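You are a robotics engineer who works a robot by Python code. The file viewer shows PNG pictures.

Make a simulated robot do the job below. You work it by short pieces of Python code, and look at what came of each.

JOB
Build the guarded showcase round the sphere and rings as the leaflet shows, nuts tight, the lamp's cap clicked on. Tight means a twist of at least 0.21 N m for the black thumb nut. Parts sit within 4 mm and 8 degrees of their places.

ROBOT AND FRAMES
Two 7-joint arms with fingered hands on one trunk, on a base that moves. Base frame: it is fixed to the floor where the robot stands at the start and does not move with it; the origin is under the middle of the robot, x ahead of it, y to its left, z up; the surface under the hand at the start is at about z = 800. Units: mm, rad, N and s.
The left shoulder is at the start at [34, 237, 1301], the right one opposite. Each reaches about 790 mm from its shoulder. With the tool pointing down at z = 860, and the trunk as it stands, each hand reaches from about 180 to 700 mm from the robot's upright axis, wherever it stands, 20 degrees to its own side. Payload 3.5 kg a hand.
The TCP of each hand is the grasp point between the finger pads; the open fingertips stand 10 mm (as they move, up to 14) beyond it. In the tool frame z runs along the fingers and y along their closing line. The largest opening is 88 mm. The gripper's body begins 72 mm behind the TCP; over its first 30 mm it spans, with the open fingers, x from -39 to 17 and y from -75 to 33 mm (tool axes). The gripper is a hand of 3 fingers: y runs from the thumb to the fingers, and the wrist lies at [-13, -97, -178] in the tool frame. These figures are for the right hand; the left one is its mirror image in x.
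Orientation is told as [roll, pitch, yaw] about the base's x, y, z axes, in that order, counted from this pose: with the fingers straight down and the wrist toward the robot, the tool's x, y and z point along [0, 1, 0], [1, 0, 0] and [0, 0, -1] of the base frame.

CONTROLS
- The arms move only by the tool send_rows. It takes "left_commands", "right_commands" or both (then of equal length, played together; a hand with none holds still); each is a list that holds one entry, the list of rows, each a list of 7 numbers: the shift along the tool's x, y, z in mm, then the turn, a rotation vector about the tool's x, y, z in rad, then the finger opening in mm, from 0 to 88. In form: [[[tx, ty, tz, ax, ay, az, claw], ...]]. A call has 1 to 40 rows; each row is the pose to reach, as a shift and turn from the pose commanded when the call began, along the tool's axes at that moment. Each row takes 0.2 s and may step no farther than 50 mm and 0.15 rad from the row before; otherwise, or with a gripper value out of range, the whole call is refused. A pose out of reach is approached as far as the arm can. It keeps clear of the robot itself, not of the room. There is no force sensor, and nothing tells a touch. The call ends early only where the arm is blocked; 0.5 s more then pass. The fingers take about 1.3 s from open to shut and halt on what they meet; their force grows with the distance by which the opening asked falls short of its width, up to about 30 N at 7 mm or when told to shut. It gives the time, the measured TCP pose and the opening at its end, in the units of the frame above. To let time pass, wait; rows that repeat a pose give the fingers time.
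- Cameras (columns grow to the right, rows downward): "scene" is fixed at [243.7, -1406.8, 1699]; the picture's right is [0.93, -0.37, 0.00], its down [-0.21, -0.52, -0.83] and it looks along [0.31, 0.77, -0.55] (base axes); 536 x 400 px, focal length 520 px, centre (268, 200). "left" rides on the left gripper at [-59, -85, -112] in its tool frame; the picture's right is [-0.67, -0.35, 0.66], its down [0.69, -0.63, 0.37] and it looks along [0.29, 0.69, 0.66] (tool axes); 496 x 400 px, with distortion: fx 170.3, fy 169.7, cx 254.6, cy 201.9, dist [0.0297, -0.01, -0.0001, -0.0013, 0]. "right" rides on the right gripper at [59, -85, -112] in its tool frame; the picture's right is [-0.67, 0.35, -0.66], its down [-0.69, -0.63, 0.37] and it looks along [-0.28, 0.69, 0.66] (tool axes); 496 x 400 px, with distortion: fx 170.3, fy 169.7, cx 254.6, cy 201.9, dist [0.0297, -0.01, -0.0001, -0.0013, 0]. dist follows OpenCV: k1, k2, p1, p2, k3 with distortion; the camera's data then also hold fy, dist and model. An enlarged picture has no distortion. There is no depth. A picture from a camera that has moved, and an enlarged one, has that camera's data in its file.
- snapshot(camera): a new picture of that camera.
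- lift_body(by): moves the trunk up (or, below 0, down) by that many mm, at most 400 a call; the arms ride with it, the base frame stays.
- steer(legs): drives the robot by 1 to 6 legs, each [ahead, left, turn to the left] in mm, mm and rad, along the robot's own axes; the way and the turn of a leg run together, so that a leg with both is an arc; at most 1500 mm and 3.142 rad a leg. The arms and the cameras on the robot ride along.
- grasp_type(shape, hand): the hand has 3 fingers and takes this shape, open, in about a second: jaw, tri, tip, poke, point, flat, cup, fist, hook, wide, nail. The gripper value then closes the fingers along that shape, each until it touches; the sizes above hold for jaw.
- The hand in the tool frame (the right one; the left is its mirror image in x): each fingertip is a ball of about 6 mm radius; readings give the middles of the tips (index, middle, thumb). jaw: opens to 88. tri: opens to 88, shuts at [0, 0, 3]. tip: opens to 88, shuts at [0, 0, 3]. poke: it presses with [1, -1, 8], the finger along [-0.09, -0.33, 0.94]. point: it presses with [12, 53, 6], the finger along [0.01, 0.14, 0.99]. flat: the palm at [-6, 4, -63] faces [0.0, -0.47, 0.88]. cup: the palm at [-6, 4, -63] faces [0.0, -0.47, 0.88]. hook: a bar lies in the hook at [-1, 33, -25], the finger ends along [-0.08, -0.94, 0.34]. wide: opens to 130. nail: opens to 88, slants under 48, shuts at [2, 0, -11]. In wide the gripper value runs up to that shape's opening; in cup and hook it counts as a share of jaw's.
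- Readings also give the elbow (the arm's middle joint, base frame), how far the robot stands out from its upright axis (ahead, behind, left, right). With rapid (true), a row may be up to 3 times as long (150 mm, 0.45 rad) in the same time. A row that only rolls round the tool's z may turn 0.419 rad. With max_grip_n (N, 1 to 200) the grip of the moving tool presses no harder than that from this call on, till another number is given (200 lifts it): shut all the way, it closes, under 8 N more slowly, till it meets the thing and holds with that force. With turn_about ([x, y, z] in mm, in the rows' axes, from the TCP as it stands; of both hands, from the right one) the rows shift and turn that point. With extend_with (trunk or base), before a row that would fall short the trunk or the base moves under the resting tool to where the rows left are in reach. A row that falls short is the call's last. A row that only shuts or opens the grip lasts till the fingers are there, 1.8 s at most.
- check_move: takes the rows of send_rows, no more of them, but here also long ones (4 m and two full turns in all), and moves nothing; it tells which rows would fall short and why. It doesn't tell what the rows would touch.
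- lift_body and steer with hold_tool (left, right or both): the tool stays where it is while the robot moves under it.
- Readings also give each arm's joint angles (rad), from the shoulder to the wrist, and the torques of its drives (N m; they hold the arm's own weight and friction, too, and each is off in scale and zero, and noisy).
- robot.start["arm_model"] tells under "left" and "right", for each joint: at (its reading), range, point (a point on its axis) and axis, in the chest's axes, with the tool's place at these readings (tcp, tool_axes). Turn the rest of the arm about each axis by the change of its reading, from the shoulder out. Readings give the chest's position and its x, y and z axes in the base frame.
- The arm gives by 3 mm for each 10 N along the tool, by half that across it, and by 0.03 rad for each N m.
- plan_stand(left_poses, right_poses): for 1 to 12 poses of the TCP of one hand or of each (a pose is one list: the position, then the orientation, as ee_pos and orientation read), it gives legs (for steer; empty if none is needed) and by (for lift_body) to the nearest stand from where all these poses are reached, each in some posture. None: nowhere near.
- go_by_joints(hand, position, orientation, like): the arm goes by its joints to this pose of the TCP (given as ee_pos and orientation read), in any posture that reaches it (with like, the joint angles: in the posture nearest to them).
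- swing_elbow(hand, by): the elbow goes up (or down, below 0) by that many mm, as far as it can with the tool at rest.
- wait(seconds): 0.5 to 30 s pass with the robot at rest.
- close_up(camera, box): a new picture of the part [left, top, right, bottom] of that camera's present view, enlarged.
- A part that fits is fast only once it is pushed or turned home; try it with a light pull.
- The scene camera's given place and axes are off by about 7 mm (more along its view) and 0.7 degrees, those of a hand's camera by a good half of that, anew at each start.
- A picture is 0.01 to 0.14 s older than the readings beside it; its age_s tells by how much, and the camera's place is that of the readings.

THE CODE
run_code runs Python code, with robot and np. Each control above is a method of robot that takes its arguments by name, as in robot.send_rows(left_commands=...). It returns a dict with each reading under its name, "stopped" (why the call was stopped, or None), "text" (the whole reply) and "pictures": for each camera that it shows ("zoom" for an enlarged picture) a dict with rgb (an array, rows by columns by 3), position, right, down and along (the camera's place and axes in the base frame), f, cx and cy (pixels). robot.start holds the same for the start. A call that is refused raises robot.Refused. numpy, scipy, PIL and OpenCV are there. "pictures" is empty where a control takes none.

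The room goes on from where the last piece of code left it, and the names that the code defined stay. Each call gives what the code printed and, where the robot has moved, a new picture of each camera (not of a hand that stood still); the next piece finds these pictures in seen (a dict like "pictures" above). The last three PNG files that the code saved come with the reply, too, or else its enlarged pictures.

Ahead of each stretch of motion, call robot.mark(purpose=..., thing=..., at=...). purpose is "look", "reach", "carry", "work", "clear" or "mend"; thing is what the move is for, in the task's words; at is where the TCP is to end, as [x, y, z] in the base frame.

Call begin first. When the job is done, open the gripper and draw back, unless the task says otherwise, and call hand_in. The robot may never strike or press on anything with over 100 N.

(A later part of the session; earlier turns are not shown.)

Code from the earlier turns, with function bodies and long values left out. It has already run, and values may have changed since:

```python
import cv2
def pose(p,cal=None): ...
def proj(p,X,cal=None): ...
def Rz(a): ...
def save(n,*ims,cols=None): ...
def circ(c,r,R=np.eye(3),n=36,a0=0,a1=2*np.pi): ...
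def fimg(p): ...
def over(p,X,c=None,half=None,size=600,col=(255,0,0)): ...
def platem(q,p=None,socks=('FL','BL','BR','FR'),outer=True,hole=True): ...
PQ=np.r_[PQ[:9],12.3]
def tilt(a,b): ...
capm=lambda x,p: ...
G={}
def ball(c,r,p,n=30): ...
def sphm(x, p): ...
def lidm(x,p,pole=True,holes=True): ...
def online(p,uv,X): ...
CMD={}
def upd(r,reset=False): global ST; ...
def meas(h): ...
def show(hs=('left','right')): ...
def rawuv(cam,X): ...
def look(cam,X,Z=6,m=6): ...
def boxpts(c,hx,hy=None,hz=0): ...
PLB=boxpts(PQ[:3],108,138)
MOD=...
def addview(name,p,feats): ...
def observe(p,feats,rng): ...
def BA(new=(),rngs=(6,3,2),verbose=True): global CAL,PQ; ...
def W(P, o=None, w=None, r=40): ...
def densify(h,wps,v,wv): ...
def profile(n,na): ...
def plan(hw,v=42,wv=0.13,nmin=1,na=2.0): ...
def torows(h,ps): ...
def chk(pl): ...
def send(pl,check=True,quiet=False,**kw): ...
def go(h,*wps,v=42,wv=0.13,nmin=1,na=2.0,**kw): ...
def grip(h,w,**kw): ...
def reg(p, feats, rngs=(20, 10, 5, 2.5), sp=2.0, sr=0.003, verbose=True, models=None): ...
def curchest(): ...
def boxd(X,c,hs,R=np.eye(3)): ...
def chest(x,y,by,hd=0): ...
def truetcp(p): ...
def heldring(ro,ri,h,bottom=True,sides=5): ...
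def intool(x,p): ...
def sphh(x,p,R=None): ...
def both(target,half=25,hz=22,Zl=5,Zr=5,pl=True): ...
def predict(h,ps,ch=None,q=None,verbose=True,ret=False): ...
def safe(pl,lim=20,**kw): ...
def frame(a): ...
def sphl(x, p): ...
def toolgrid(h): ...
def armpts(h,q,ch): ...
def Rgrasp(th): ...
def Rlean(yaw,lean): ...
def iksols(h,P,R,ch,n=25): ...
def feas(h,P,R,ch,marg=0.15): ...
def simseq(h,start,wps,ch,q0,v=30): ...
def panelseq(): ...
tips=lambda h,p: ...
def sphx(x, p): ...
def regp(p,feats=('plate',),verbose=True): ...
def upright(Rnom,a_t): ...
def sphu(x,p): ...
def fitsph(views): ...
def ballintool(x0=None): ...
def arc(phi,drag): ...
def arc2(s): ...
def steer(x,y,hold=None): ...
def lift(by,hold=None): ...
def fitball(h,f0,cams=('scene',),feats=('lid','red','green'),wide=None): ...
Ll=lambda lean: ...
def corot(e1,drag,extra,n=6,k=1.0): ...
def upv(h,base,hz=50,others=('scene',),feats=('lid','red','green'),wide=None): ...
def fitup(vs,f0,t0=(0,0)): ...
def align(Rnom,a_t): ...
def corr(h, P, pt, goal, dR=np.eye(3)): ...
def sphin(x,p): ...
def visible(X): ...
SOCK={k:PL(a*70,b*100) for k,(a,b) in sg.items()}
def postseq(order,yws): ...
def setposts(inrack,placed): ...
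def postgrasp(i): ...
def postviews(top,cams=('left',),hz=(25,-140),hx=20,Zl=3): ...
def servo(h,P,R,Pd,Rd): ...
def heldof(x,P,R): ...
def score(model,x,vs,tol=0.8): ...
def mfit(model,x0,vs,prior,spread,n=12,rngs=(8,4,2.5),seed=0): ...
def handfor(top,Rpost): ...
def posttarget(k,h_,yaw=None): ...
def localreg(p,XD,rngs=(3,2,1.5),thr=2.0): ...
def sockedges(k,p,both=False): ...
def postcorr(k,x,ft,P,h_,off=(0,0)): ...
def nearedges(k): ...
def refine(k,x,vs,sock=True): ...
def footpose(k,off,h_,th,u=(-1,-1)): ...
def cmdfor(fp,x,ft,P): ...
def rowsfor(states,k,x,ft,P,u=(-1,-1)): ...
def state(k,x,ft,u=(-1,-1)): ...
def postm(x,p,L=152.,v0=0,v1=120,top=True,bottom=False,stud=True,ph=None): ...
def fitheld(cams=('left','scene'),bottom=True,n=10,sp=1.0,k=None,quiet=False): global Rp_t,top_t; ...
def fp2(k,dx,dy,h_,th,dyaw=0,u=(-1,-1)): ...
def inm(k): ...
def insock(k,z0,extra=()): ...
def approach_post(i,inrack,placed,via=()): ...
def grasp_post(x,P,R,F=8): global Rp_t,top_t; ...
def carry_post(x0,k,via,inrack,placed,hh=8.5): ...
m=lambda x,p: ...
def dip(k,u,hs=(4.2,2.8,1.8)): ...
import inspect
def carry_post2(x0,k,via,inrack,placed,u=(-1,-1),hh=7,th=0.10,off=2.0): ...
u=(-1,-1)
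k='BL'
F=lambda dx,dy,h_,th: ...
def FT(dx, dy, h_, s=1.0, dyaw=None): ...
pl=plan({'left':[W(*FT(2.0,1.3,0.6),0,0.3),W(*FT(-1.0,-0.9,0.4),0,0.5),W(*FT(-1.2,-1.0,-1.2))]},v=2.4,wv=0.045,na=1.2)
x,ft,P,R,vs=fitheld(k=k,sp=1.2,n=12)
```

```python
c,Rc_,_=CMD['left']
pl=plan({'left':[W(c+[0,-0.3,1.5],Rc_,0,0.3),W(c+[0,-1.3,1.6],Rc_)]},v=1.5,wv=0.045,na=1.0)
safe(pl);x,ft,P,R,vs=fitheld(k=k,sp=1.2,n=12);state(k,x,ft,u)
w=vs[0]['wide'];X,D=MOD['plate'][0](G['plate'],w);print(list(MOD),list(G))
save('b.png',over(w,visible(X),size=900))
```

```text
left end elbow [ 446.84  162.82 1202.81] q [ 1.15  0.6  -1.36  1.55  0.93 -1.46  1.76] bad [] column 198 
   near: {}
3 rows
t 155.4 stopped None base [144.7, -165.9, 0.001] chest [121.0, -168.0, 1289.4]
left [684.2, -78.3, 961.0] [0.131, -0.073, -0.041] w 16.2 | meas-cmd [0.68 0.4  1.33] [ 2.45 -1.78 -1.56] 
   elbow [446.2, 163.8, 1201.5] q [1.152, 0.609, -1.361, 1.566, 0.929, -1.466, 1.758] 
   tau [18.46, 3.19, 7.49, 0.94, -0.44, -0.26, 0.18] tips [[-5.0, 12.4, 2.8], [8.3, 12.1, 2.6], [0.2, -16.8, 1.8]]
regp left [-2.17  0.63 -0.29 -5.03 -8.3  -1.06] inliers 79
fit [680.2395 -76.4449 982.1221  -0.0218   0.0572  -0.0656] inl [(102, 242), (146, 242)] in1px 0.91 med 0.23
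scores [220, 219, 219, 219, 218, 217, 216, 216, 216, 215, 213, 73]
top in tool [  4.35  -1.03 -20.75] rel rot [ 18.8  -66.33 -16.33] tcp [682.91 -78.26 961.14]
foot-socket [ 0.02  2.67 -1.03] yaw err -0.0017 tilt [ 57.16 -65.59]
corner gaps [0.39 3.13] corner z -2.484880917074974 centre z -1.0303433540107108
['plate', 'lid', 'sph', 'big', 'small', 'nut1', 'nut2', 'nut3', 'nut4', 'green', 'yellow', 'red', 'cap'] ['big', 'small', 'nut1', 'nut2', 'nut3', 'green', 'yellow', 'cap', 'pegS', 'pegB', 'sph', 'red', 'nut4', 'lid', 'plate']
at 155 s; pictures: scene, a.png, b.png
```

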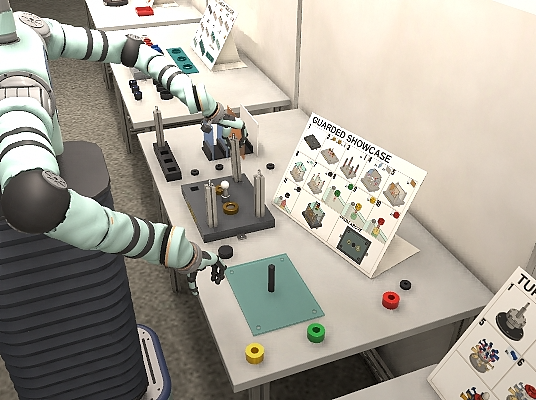

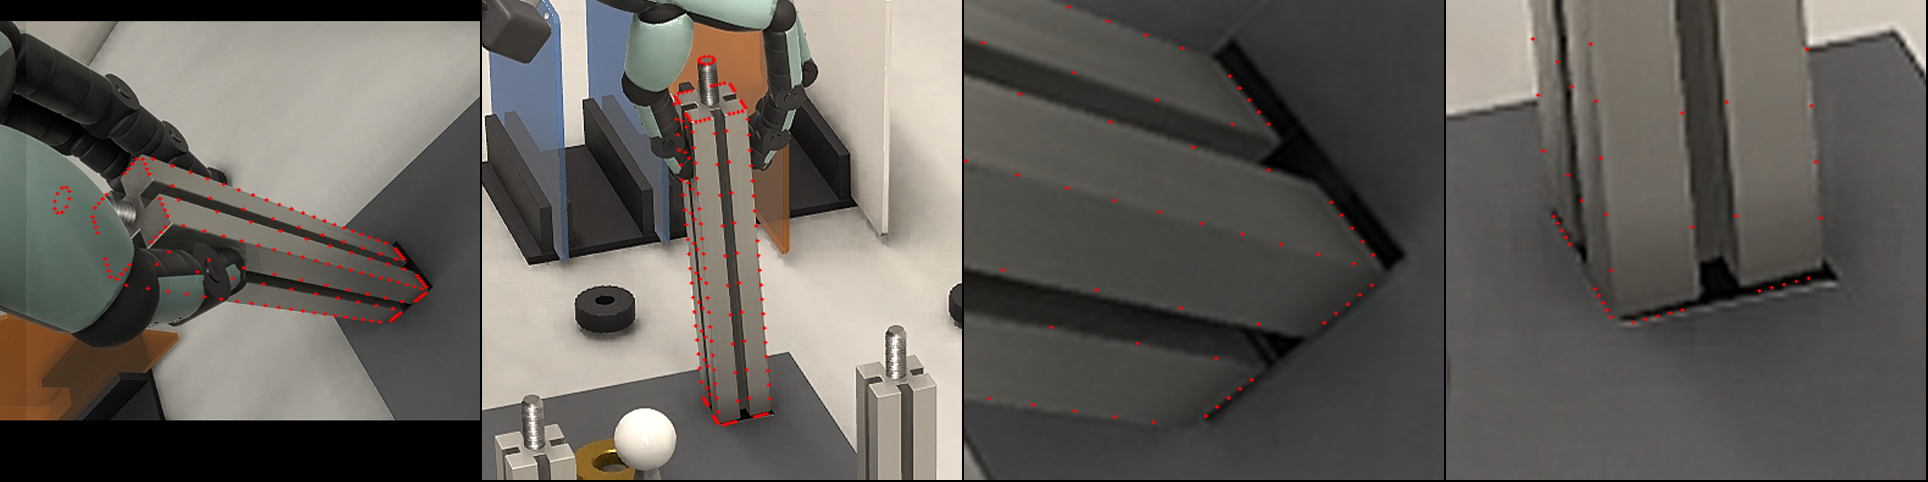

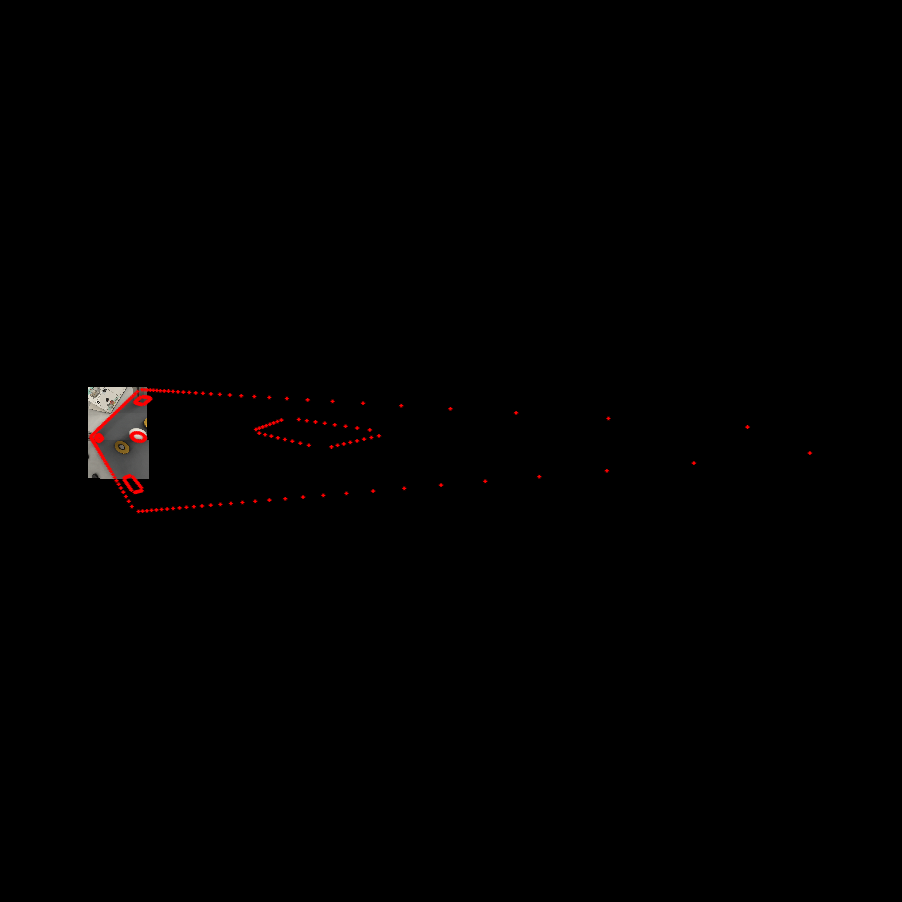

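```python
WB=np.vstack([PLB,[[672,90,800],[585,90,800],[855,20,800]]])
FEATS=['plate','nut1','nut2','nut3']
def postviews(top,cams=('left',),hz=(25,-140),hx=20,Zl=3):
    bb=np.vstack([boxpts(np.array(top[:3])+[0,0,d],hx) for d in hz]);vs=[]
    for cam in cams:
        z=look(cam,bb,Z=Zl if cam=='left' else 6)
        if cam!='scene': w=look(cam,WB,Z=3);regp(w,FEATS);z['dp']=w['dp'];z['wide']=w
        vs.append(z)
    return vs
x,ft,P,R,vs=fitheld(k=k,sp=1.2,n=8);state(k,x,ft,u)
c,Rc_,_=CMD['left']
pl=plan({'left':[W(c+[0.3,-0.8,1.2],Rc_,0,0.3),W(c+[0.3,-2.6,1.2],Rc_)]},v=1.8,wv=0.045,na=1.0)
safe(pl);x,ft,P,R,vs=fitheld(k=k,sp=1.2,n=12);state(k,x,ft,u)
```

```text
regp left [-0.31  0.04 -0.15 -3.15 -2.16 -0.79] inliers 179
fit [679.5715 -78.1866 983.3351  -0.0174   0.064   -0.0684] inl [(116, 242), (145, 242)] in1px 0.93 med 0.28
scores [231, 230, 227, 226, 224, 221, 221, 220]
top in tool [  3.17  -2.89 -22.56] rel rot [ 10.13 -61.04 -21.08] tcp [684.15 -78.64 960.83]
foot-socket [-0.22  1.98  0.28] yaw err 0.0027 tilt [ 64.04 -68.41]
corner gaps [0.23 2.39] corner z -1.2922431129716185 centre z 0.27568086143810433
left end elbow [ 448.09  161.06 1202.78] q [ 1.15  0.59 -1.36  1.55  0.93 -1.47  1.76] bad [] column 197 
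   near: {}
3 rows
t 156.1 stopped None base [144.7, -165.9, 0.001] chest [121.2, -168.0, 1289.4]
left [686.7, -80.6, 961.1] [0.131, -0.073, -0.041] w 15.9 | meas-cmd [2.88 0.7  0.23] [ 2.45 -1.78 -1.56] 
   elbow [446.0, 162.9, 1201.8] q [1.155, 0.6, -1.36, 1.562, 0.932, -1.473, 1.759] 
   tau [19.17, 3.38, 8.47, 1.46, -0.4, -0.09, 0.19] tips [[-5.0, 12.4, 2.8], [8.3, 12.1, 2.6], [0.2, -16.8, 1.8]]
regp left [ 0.    0.67 -0.38 -1.64  0.29 -0.27] inliers 182
fit [680.434  -81.4117 984.3554  -0.0178   0.066   -0.0592] inl [(118, 242), (143, 242)] in1px 0.94 med 0.25
scores [249, 249, 249, 248, 248, 248, 248, 246, 246, 245, 245, 244]
top in tool [  1.58  -4.46 -24.17] rel rot [ 16.81 -60.84 -19.78] tcp [686.7  -80.12 960.57]
foot-socket [-0.76 -0.95  1.23] yaw err 0.0023 tilt [ 65.99 -59.23]
corner gaps [-0.27 -0.54] corner z -0.25478095560436026 centre z 1.2254426865255255
at 156 s; pictures: scene, a.png
```

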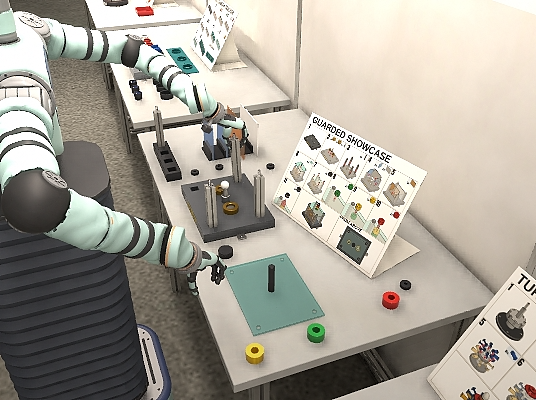

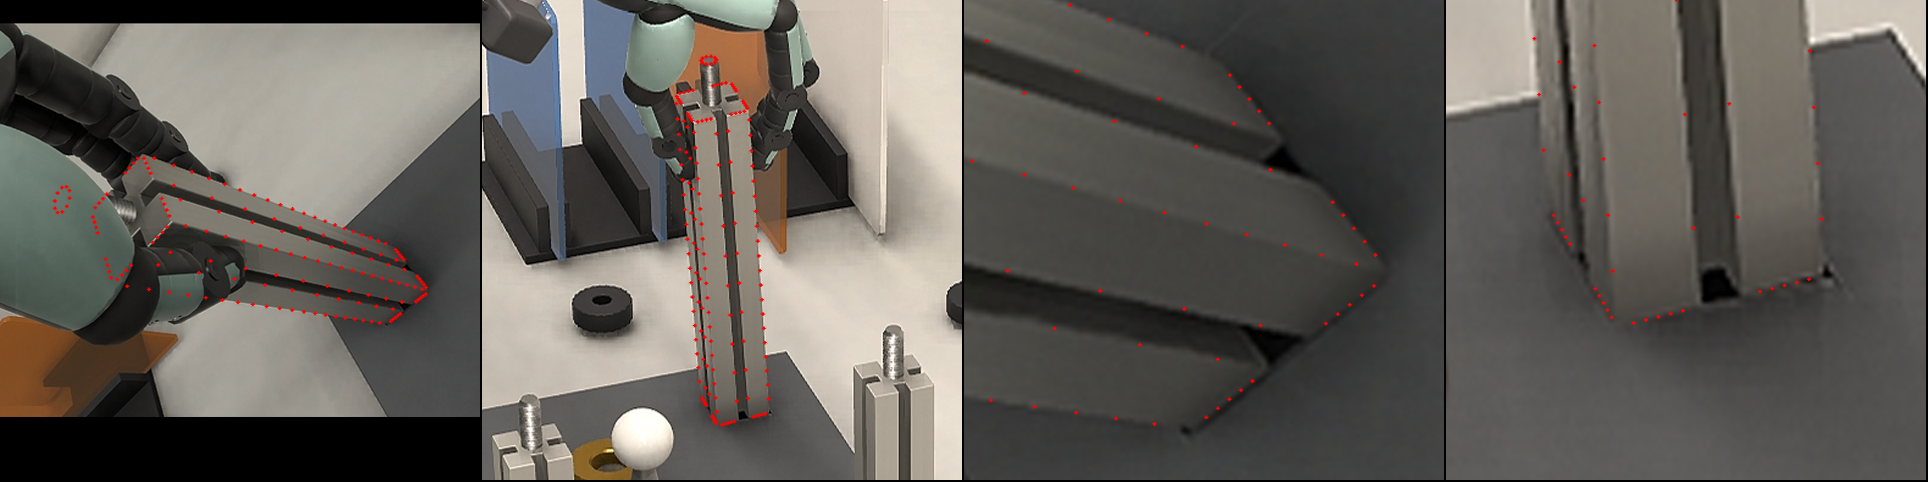

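```python
c,Rc_,_=CMD['left']
pl=plan({'left':[W(c+[0.2,0.4,-2.2],Rc_,0,0.3),W(c+[0.3,0.8,-4.6],Rc_)]},v=2.4,wv=0.045,na=1.0)
safe(pl);x,ft,P,R,vs=fitheld(k=k,sp=1.2,n=10);state(k,x,ft,u)
```

```text
left end elbow [ 447.5   160.75 1200.37] q [ 1.15  0.59 -1.36  1.54  0.92 -1.46  1.76] bad [] column 196 
   near: {}
3 rows
t 157.1 stopped None base [144.7, -165.9, 0.001] chest [121.2, -167.9, 1289.4]
left [686.0, -80.3, 956.2] [0.131, -0.074, -0.041] w 15.9 | meas-cmd [ 1.88  0.2  -0.07] [ 2.41 -2.78 -1.56] 
   elbow [449.2, 164.2, 1201.5] q [1.147, 0.595, -1.363, 1.552, 0.918, -1.461, 1.758] 
   tau [18.47, 3.62, 8.84, 1.28, -0.5, -0.1, 0.17] tips [[-5.5, 12.2, 3.6], [8.3, 12.1, 2.6], [0.2, -16.8, 1.8]]
regp left [ 0.62 -0.68 -0.76 -0.39  1.01  0.02] inliers 169
fit [680.1847 -81.877  979.7788  -0.0088   0.0783  -0.0679] inl [(107, 242), (134, 242)] in1px 0.95 med 0.33
scores [231, 229, 227, 226, 225, 224, 222, 221, 221, 220]
top in tool [  2.12  -4.49 -24.79] rel rot [  8.87 -49.44 -28.69] tcp [686.52 -81.01 955.32]
foot-socket [ 0.32  0.48 -3.13] yaw err 0.0113 tilt [ 78.34 -67.94]
corner gaps [0.91 0.82] corner z -4.858562475815119 centre z -3.129334185948096
at 157 s; pictures: scene, left, a.png
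```

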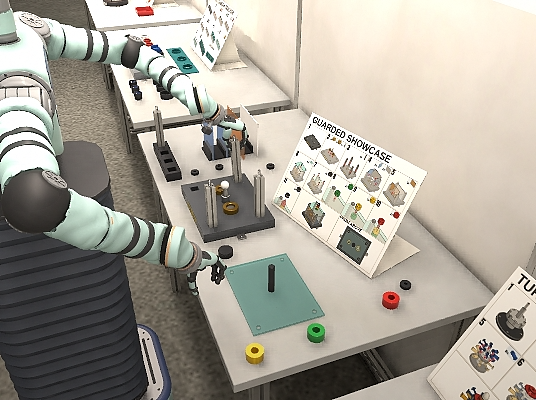

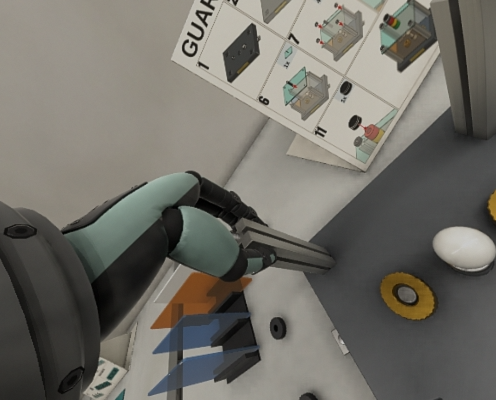

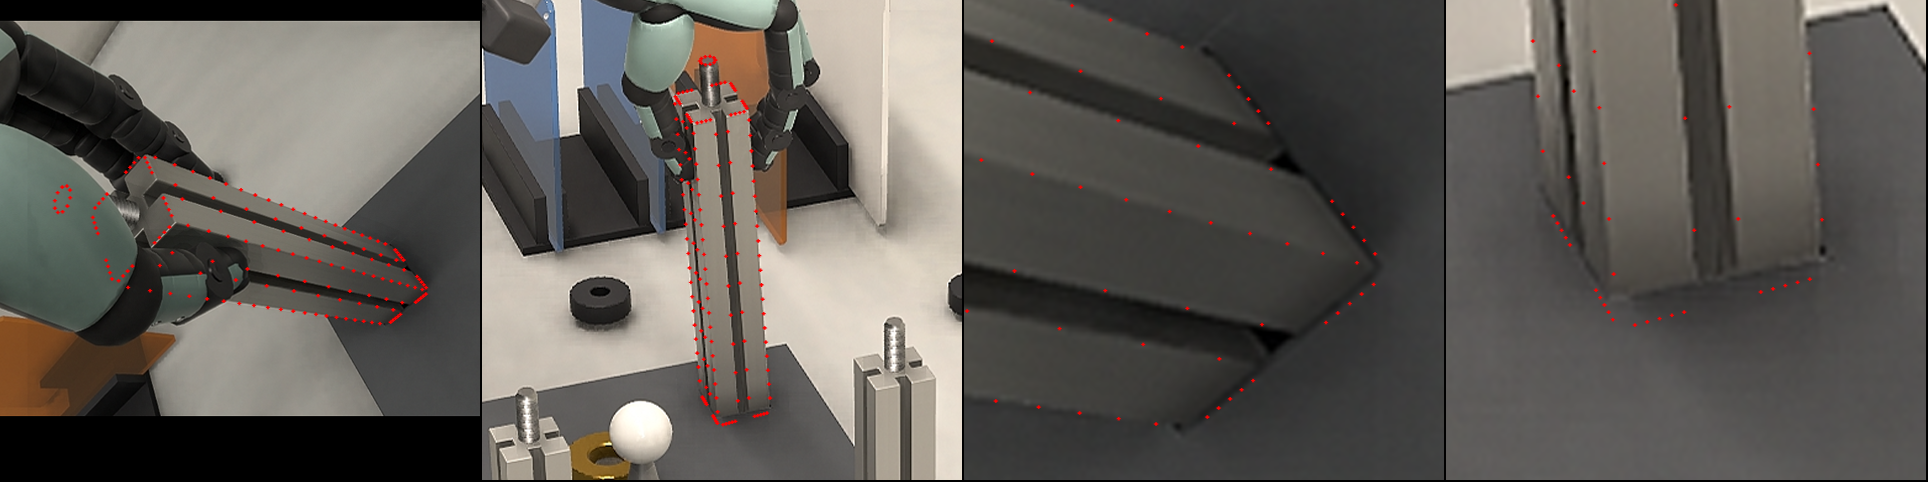

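```python
pl=plan({'left':[W(*FT(0.2,0.2,-4.2,0.55),0,1),W(*FT(0,0,-7.5,0.1),0,1),W(*FT(0,0,-13,0),0,2),W(*FT(0,0,-26,0))]},v=6,wv=0.04,na=1.2)
safe(pl)
vs=postviews([*SOCK[k][:2],960],('left',));P,R=truetcp(vs[0])
y,p=insock(k,959.5,vs);print(y,P)
save('a.png',*[over(q,visible(inm(k)(y,q)[0]),size=600) for q in (p,vs[0])])
```

```text
left end elbow [ 442.69  167.43 1193.88] q [ 1.11  0.61 -1.35  1.45  0.94 -1.27  1.63] bad [] column 194 
   near: {}
7 rows
t 158.8 stopped None base [144.7, -165.9, 0.001] chest [120.7, -167.9, 1289.5]
left [694.3, -71.1, 937.0] [0.051, -0.011, -0.047] w 16.1 | meas-cmd [ 1.77 -0.16  3.14] [ 3.19 -4.81  0.49] 
   elbow [440.1, 169.0, 1195.8] q [1.114, 0.614, -1.34, 1.464, 0.944, -1.285, 1.627] 
   tau [16.89, 3.52, 6.37, 0.23, -0.13, -0.12, 0.05] tips [[-5.1, 11.4, 3.2], [8.3, 12.1, 2.6], [0.2, -16.8, 1.8]]
regp left [ 3.44 -0.45  0.17  2.54 14.22  0.45] inliers 142
fit [962.4565  -0.0094   0.011   -0.0096] inl [(124, 202), (76, 202)] in1px 0.88 med 0.37
scores [178, 177, 176, 173, 171, 152, 147, 146]
[962.46  -0.01   0.01  -0.01] [696.16 -71.23 936.08]
at 159 s; pictures: scene, left, a.png
```

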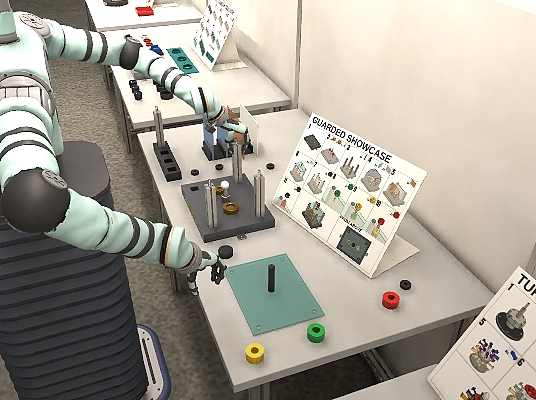

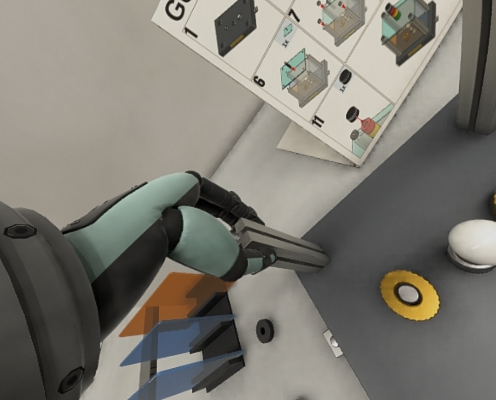

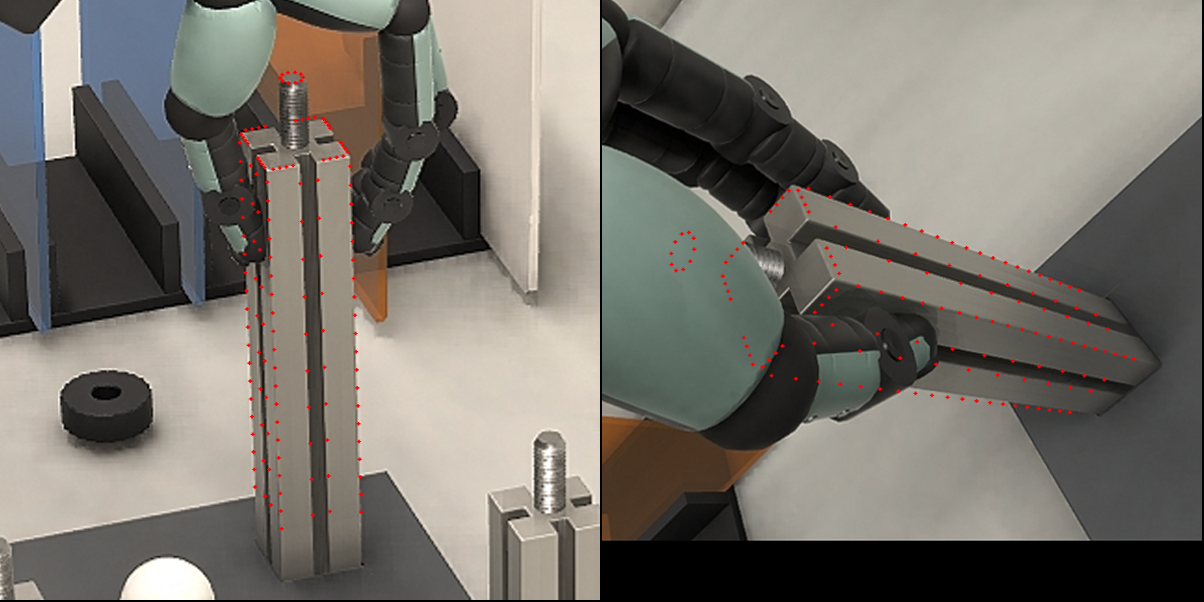

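```python
c,Rc_,_=CMD['left'];robot.mark(purpose='clear',thing='post',at=[float(c[0]),float(c[1]),1003.])
send({'left':[(c+[-2,0,2],Rc_,30),(c+[-3,0,4],Rc_,50)]})
vs=postviews([*SOCK[k][:2],960],('left',))
y,p=insock(k,959.5,vs);print(y)
y2,p=insock(k,959.5);print(y2)
save('a.png',*[over(q,visible(inm(k)(y,q)[0]),size=600) for q in (p,vs[0])])
```

```text
2 rows
t 159.6 stopped None base [144.7, -165.9, 0.001] chest [120.6, -170.3, 1289.6]
left [691.3, -70.5, 939.1] [0.051, -0.009, -0.046] w 19.8 | meas-cmd [1.77 0.44 1.24] [ 3.29 -2.81  1.49] 
   elbow [442.0, 172.7, 1201.2] q [1.126, 0.627, -1.356, 1.491, 0.955, -1.293, 1.649] 
   tau [18.59, 3.17, 7.41, 0.95, -0.23, 0.03, 0.16] tips [[-5.2, 16.1, 3.9], [8.9, 15.7, 2.6], [0.5, -19.5, 3.3]]
regp left [ 2.34 -0.11  0.28  1.73 13.31  2.55] inliers 149
fit [961.526   -0.0011   0.022   -0.0064] inl [(129, 202), (77, 202)] in1px 0.88 med 0.35
scores [183, 179, 178, 177, 173, 162, 155, 149]
[961.53  -0.     0.02  -0.01]
fit [959.2299  -0.0126  -0.0112   0.0048] inl [(136, 202)] in1px 0.97 med 0.19
scores [128, 128, 128, 127, 127, 106, 103, 97]
[959.23  -0.01  -0.01   0.  ]
at 160 s; pictures: scene, left, a.png
```

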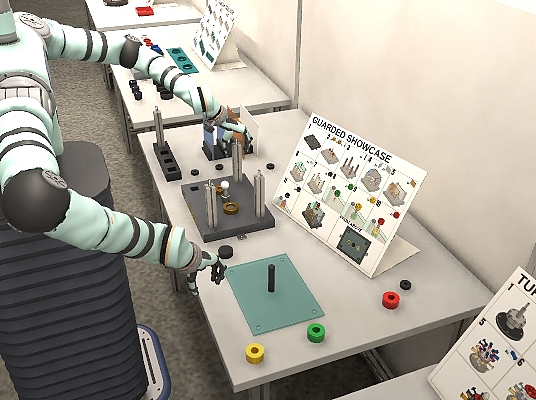

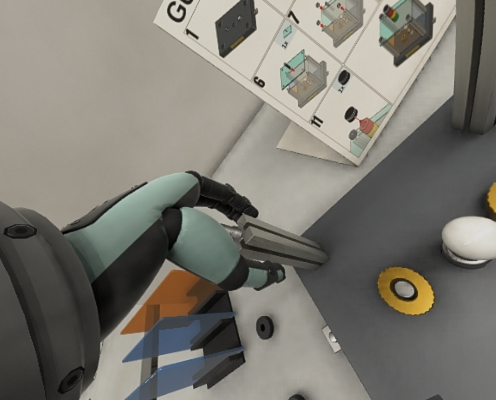

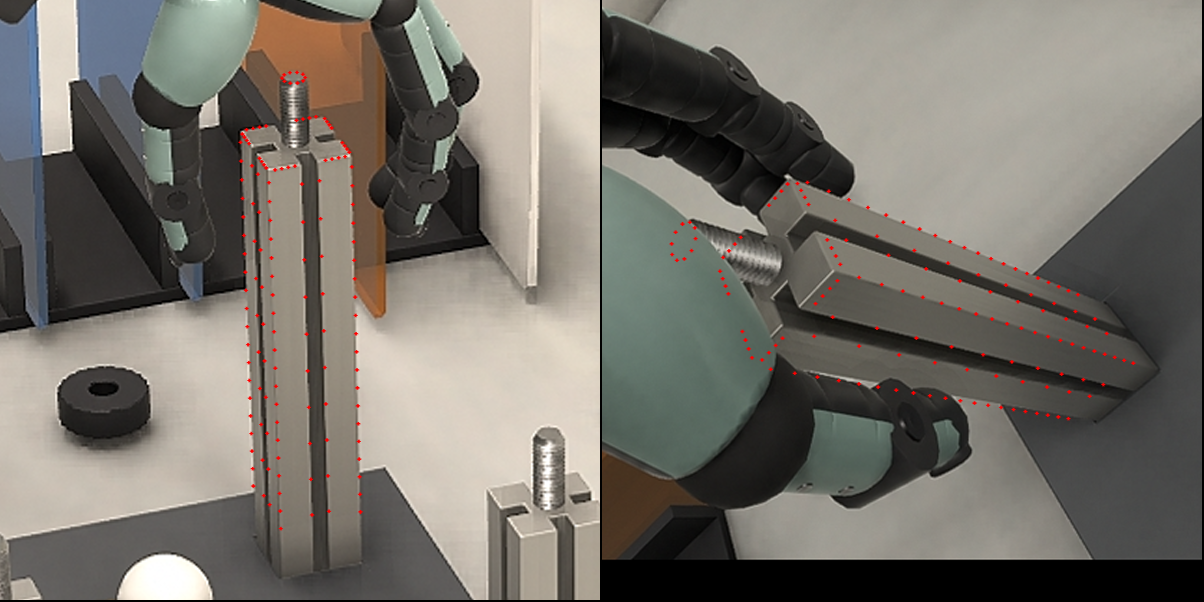

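```python
print({k_:v for k_,v in G.items()})
w=vs[0]['wide'];X=np.vstack([MOD[f_][0](G[f_],w)[0] for f_ in FEATS]);uv=proj(w,X)
im=w['rgb'].copy()
for a,b in uv:
    if 0<a<im.shape[1] and 0<b<im.shape[0]: cv2.circle(im,(int(a*16),int(b*16)),24,(255,0,0),-1,cv2.LINE_AA,4)
save('b.png',im)
```

```text
{'big': array([781.07, -58.26, 815.95,  22.43,  13.69,  15.81]), 'small': array([907.17, -43.59, 815.44,  17.71,   8.12,  14.83]), 'nut1': array([585.61,  62.44, 812.62,  13.75,   4.37,   9.18]), 'nut2': array([671.95,  65.4 , 812.6 ,  13.72,   4.35,   9.18]), 'nut3': array([834.94,   6.66, 812.69,  13.7 ,   4.39,   9.12]), 'green': array([ 648.91, -712.8 ,  821.29,   19.61,    8.44,   21.03]), 'yellow': array([ 502.06, -715.16,  821.2 ,   19.64,    8.42,   20.98]), 'cap': array([ 551.02, -368.79,  816.47,   19.89,    0.  ,   15.98]), 'pegS': array([ 618.06, -115.99,  839.75,    6.53,    0.  ,   11.4 ]), 'pegB': array([ 615.98, -220.3 ,  839.59,   11.51,    0.  ,   11.39]), 'sph': array([ 932.31, -712.82,  800.34,   11.87,   44.  ,   80.87,   12.32]), 'red': array([ 860.24, -688.53,  821.12,   19.58,    8.44,   20.95]), 'nut4': array([ 926.23, -654.32,  812.39,   13.75,    4.53,    8.93]), 'lid': array([ 610.21, -545.65,  805.96,   -0.02,    0.  ,    0.  ,   87.98,  118.02,    5.16,    7.9 ,   76.  ,    6.05]), 'plate': array([ 618.29, -168.91,  830.03,   -0.02,  104.94,  134.94,   69.98,  100.02,   12.22,   12.33])}
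at 160 s; pictures: b.png
```

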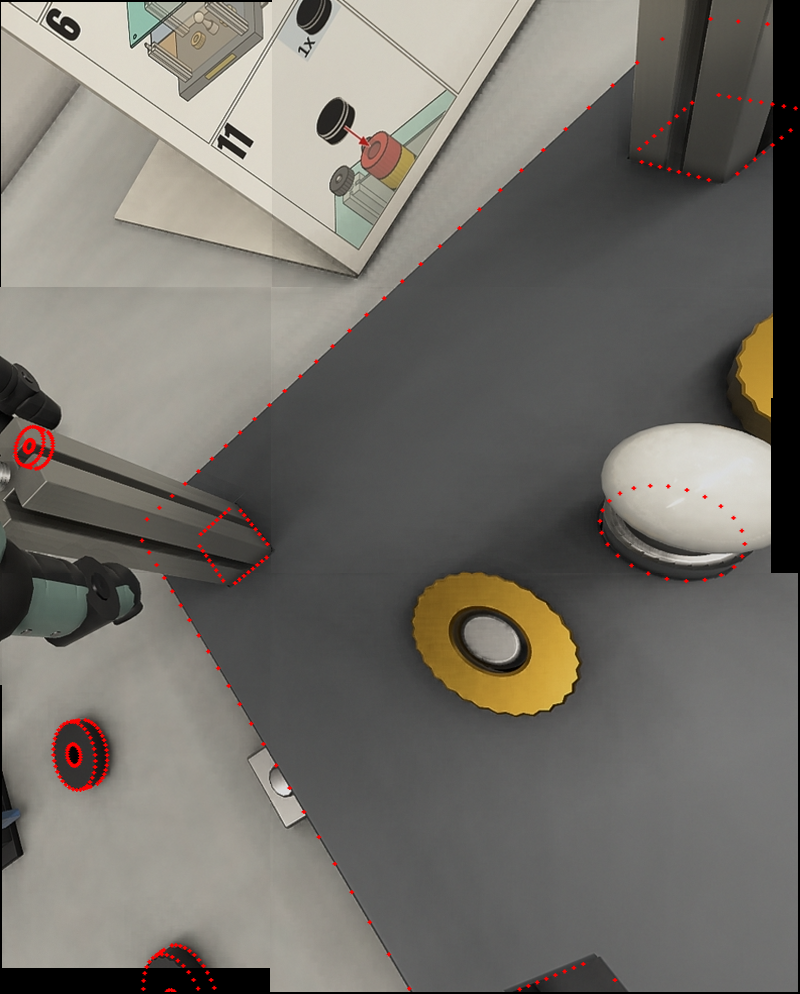

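```python
EMPTY=['FL']
MOD['plate']=(lambda q,p: platem(q,p,socks=tuple(EMPTY),hole=False),)+tuple(MOD['plate'][1:])
MOD['pegS']=(lambda q,p: circ(q[:3],q[3],n=20),);MOD['pegB']=(lambda q,p: circ(q[:3],q[3],n=20),)
FEATS=['plate','nut1','nut2','nut3','pegS']
def showreg(w,name='b.png',feats=None,extra=None):
    X=np.vstack([MOD[f_][0](G[f_],w)[0] for f_ in (feats or FEATS)]+([extra] if extra is not None else []));X=visible(X);o,Rc=pose(w);X=X[(X-o)@Rc[:,2]>10];uv=proj(w,X);im=w['rgb'].copy()
    for a,b in uv:
        if 0<a<im.shape[1] and 0<b<im.shape[0]: cv2.circle(im,(int(a*16),int(b*16)),22,(255,0,0),-1,cv2.LINE_AA,4)
    if max(im.shape[:2])>1500: s=1500/max(im.shape[:2]);im=cv2.resize(im,None,fx=s,fy=s,interpolation=cv2.INTER_AREA)
    save(name,im)
vs=postviews([*SOCK[k][:2],960],('left',))
y,p=insock(k,959.5,vs);print(y)
showreg(vs[0]['wide'])
save('a.png',*[over(q,visible(inm(k)(y,q)[0]),size=600) for q in (p,vs[0])])
```

```text
regp left [-1.52  0.64 -0.54 -0.2  -1.98  1.05] inliers 135
fit [959.8695  -0.0131   0.0001   0.0012] inl [(136, 202), (102, 202)] in1px 0.94 med 0.24
scores [220, 218, 215, 214, 193, 185, 182, 172]
[959.87  -0.01   0.     0.  ]
at 160 s; pictures: b.png, a.png
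```

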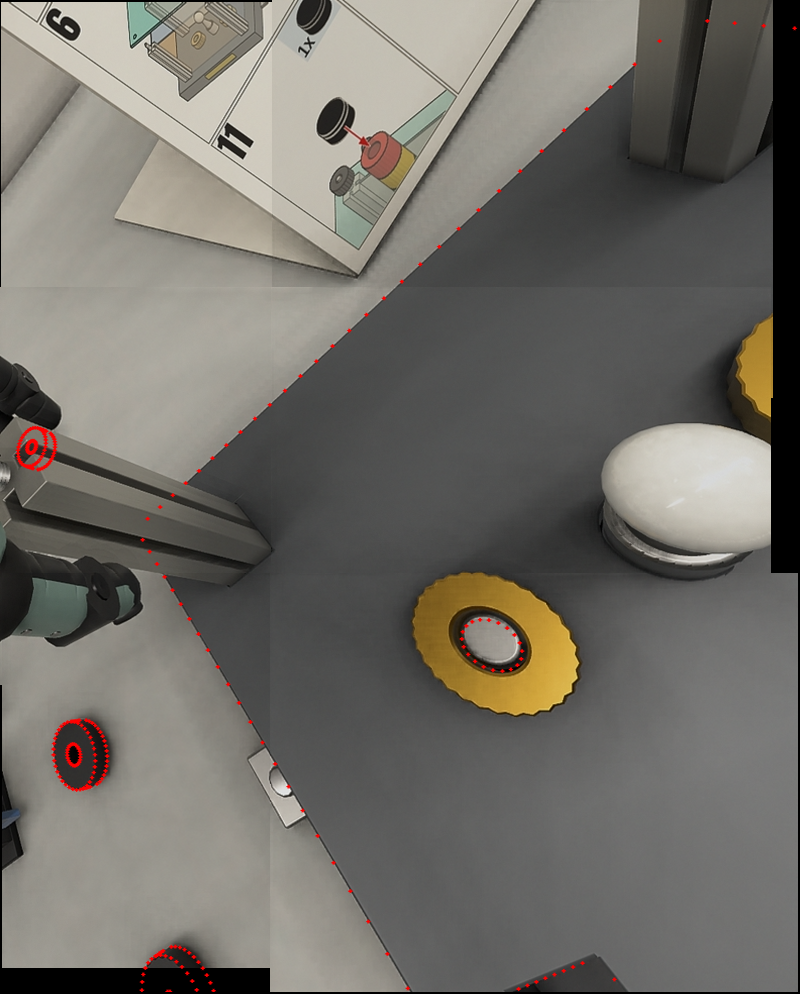

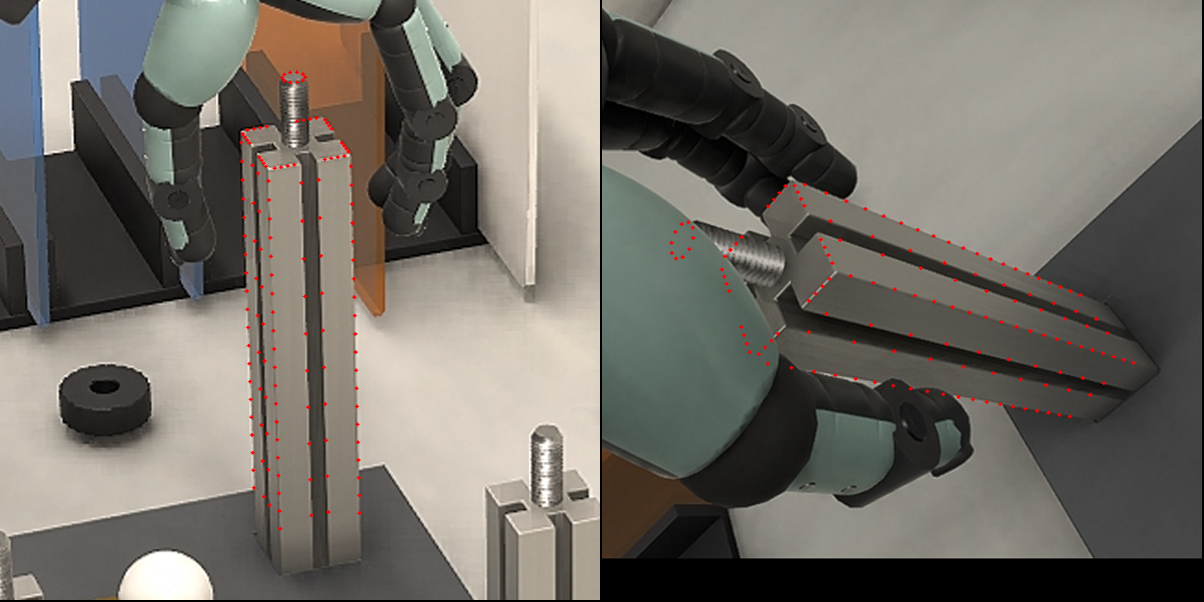

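```python
x,P,R=approach_post(3,[],['BR','FR'])
```

```text
left end elbow [ 231.45  365.6  1306.95] q [ 0.62  1.64 -1.31  2.    0.59 -0.52  1.45] bad [] column 201 
   near: {}
14 rows
t 163.3 stopped None base [144.7, -165.9, 0.001] chest [119.0, -167.8, 1290.9]
left [517.8, 254.8, 937.5] [-0.001, -0.001, -0.02] w 46.8 | meas-cmd [-0.29  1.05  0.8 ] [-1.02 -0.98 -1.  ] 
   elbow [229.0, 366.9, 1306.0] q [0.614, 1.646, -1.306, 2.007, 0.571, -0.524, 1.468] 
   tau [8.62, 9.04, 5.86, 0.46, -0.1, 0.09, 0.14] tips [[-5.7, 29.5, 3.4], [8.5, 29.3, 4.3], [0.3, -29.7, 2.5]]
regp left [ 0.14  1.67  0.21 -2.53  0.45 -2.18] inliers 251
fit [517.006  253.9737 958.5899  -0.0255  -0.0001   0.0009] inl [(106, 202), (122, 202)] in1px 0.91 med 0.30
scores [202, 201, 197, 197]
[518.02 256.   937.52] [-0.   -0.   -0.02] [ -2.12  -0.96 -21.06]
at 163 s; pictures: scene, left, a.png
```

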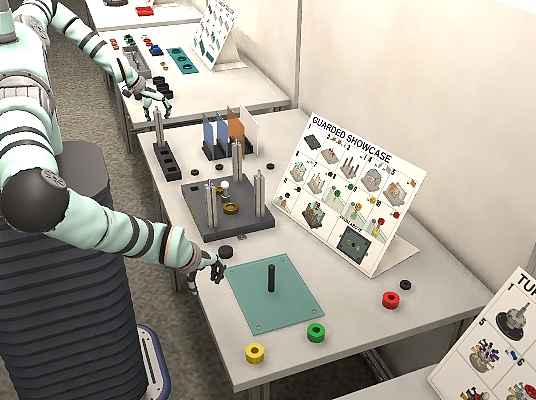

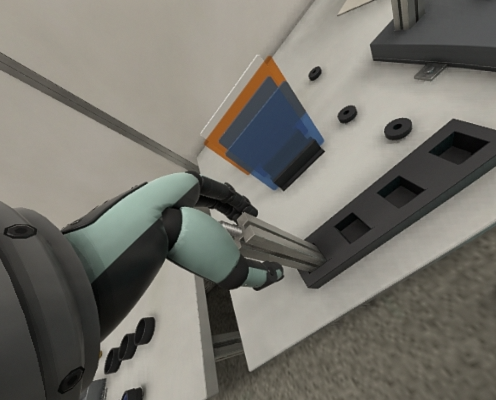

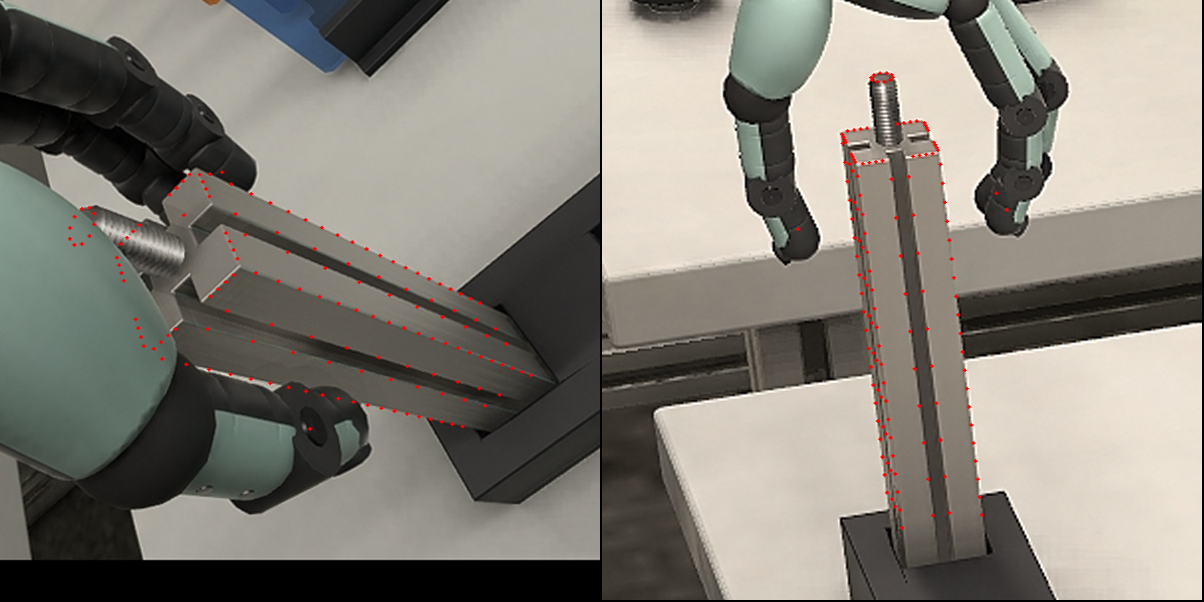

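```python
PANB=np.array([[a,b,c_] for a in (660,830) for b in (80,275) for c_ in (800,940)],float)
PV=[]
z=look('left',PANB,Z=3);z['dp']=vs[0]['dp'] if False else None
w=look('left',WB,Z=3);regp(w,FEATS);z['dp']=w['dp'];PV.append(z)
x0p=x.copy()
x,ft,P,R,vs=grasp_post(x,P,R,F=8)
```

```text
regp left [ 0.14  1.58  0.19 -2.41  0.43 -1.94] inliers 249
2 rows
t 165.4 stopped None base [144.7, -165.9, 0.001] chest [119.3, -167.8, 1290.9]
left [521.3, 251.8, 936.0] [-0.001, -0.001, -0.02] w 15.7 | meas-cmd [1.45 0.85 1.82] [-4.57 -1.49  2.31] 
   elbow [233.5, 367.6, 1304.5] q [0.621, 1.634, -1.306, 2.0, 0.581, -0.534, 1.464] 
   tau [8.26, 8.88, 6.24, 0.28, -0.16, 0.09, 0.18] tips [[-4.6, 14.0, 4.3], [10.0, 12.8, 4.2], [0.1, -18.0, 2.5]]
regp left [ 0.45  1.73  1.53 -2.49  3.77 -0.05] inliers 248
fit [519.1352 254.122  958.5937   0.0057  -0.0018   0.0131] inl [(84, 202), (123, 202)] in1px 0.92 med 0.21
scores [179, 179, 179, 179, 178, 178, 173, 78, 74, 65]
top in tool [  0.75  -2.28 -21.53] rel rot [ 10.28   1.61 -25.73] tcp [521.34 253.25 937.06]
at 165 s; pictures: scene, left, a.png
```

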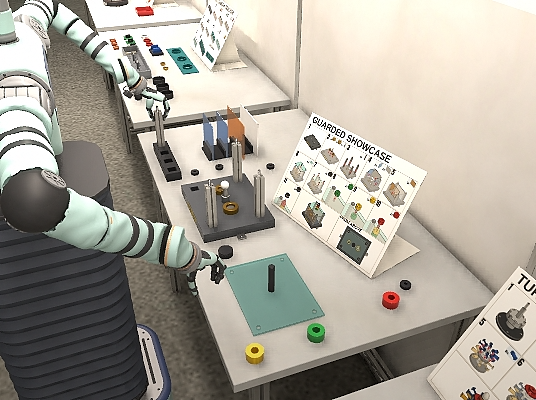

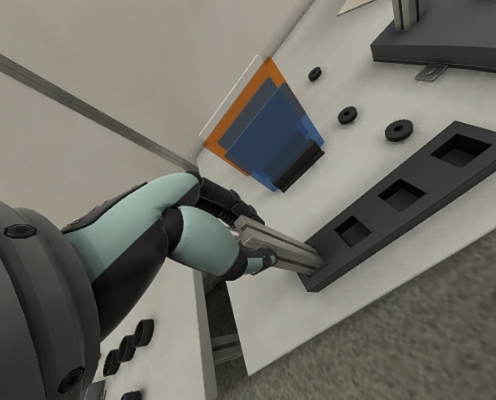

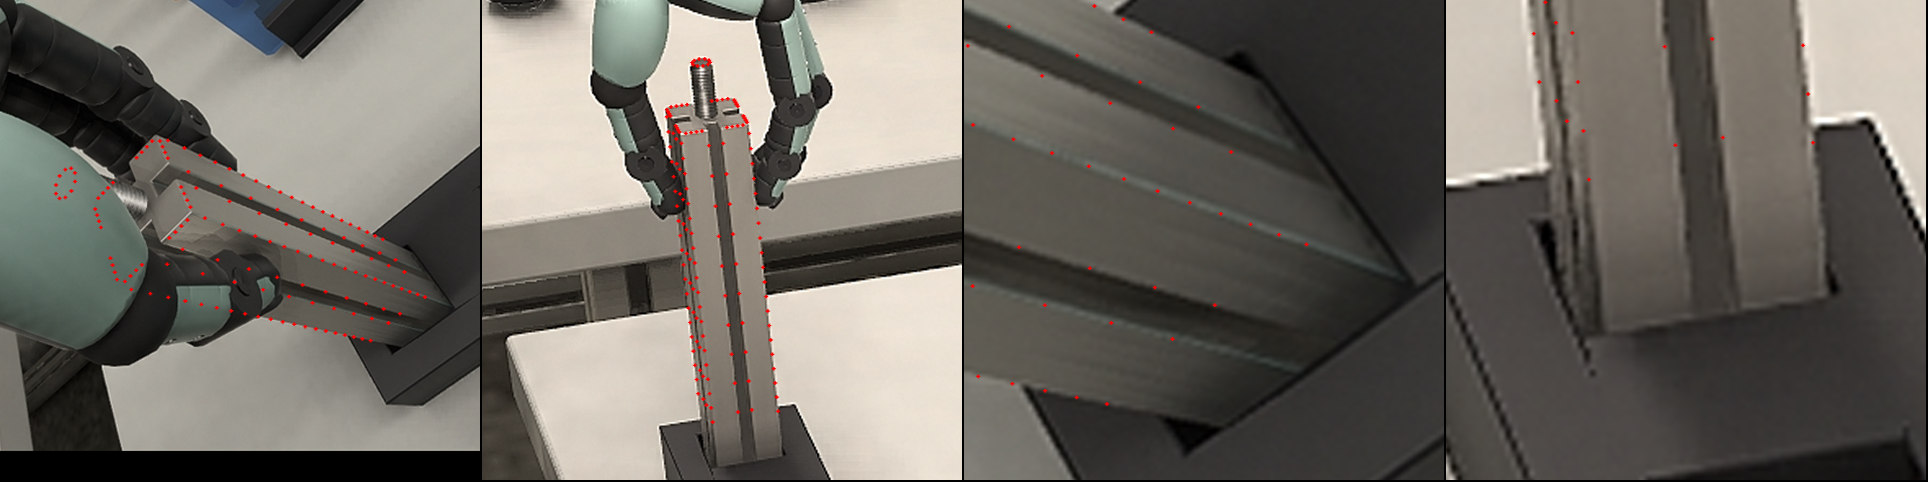

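```python
k='FL';u=(-1,-1)
src=inspect.getsource(carry_post2).replace('fp2(k,-u[0]*off,-u[1]*off,hh,th,0,u)','fp2(k,off[0],off[1],hh,th,0,u)');exec(src)
x,ft,P,R,vs=carry_post2(x0p,k,[],[],['BR','FR','BL'],u,hh=6.5,th=0.13,off=(4.5,9))
```

```text
left end elbow [ 400.04  212.11 1157.06] q [ 0.9   0.71 -1.31  2.12  0.88 -1.92  2.1 ] bad [] column 128 
   near: {}
17 rows
t 169.3 stopped None base [144.7, -165.9, 0.001] chest [120.5, -168.5, 1287.5]
left [543.9, -75.7, 967.4] [0.095, -0.102, -0.052] w 16.3 | meas-cmd [ 0.3  -2.01  2.52] [-5.47 -0.15  0.95] 
   elbow [403.2, 211.5, 1156.0] q [0.916, 0.714, -1.307, 2.14, 0.899, -1.946, 2.124] 
   tau [14.14, 2.65, 7.56, 2.34, -0.57, -0.29, 0.12] tips [[-4.5, 12.7, 3.8], [9.1, 13.0, 4.0], [0.1, -18.0, 2.5]]
regp left [ 0.04  1.26  0.34  0.27 -0.75 -1.21] inliers 224
fit [540.1319 -74.4969 990.1328  -0.0295   0.0452  -0.0767] inl [(102, 242), (138, 242)] in1px 0.92 med 0.31
scores [215, 215, 209, 205, 204, 204, 202, 201, 200, 189, 156, 103]
top in tool [  1.98  -1.65 -22.51] rel rot [ 28.91 -45.86 -19.87] tcp [544.09 -74.53 967.83]
foot-socket [ 1.59 -0.04  7.01] yaw err -0.0094 tilt [ 45.16 -76.71]
corner gaps [1.94 0.54] corner z 5.554883871232959 centre z 7.007533891117305
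at 169 s; pictures: scene, left, a.png
```

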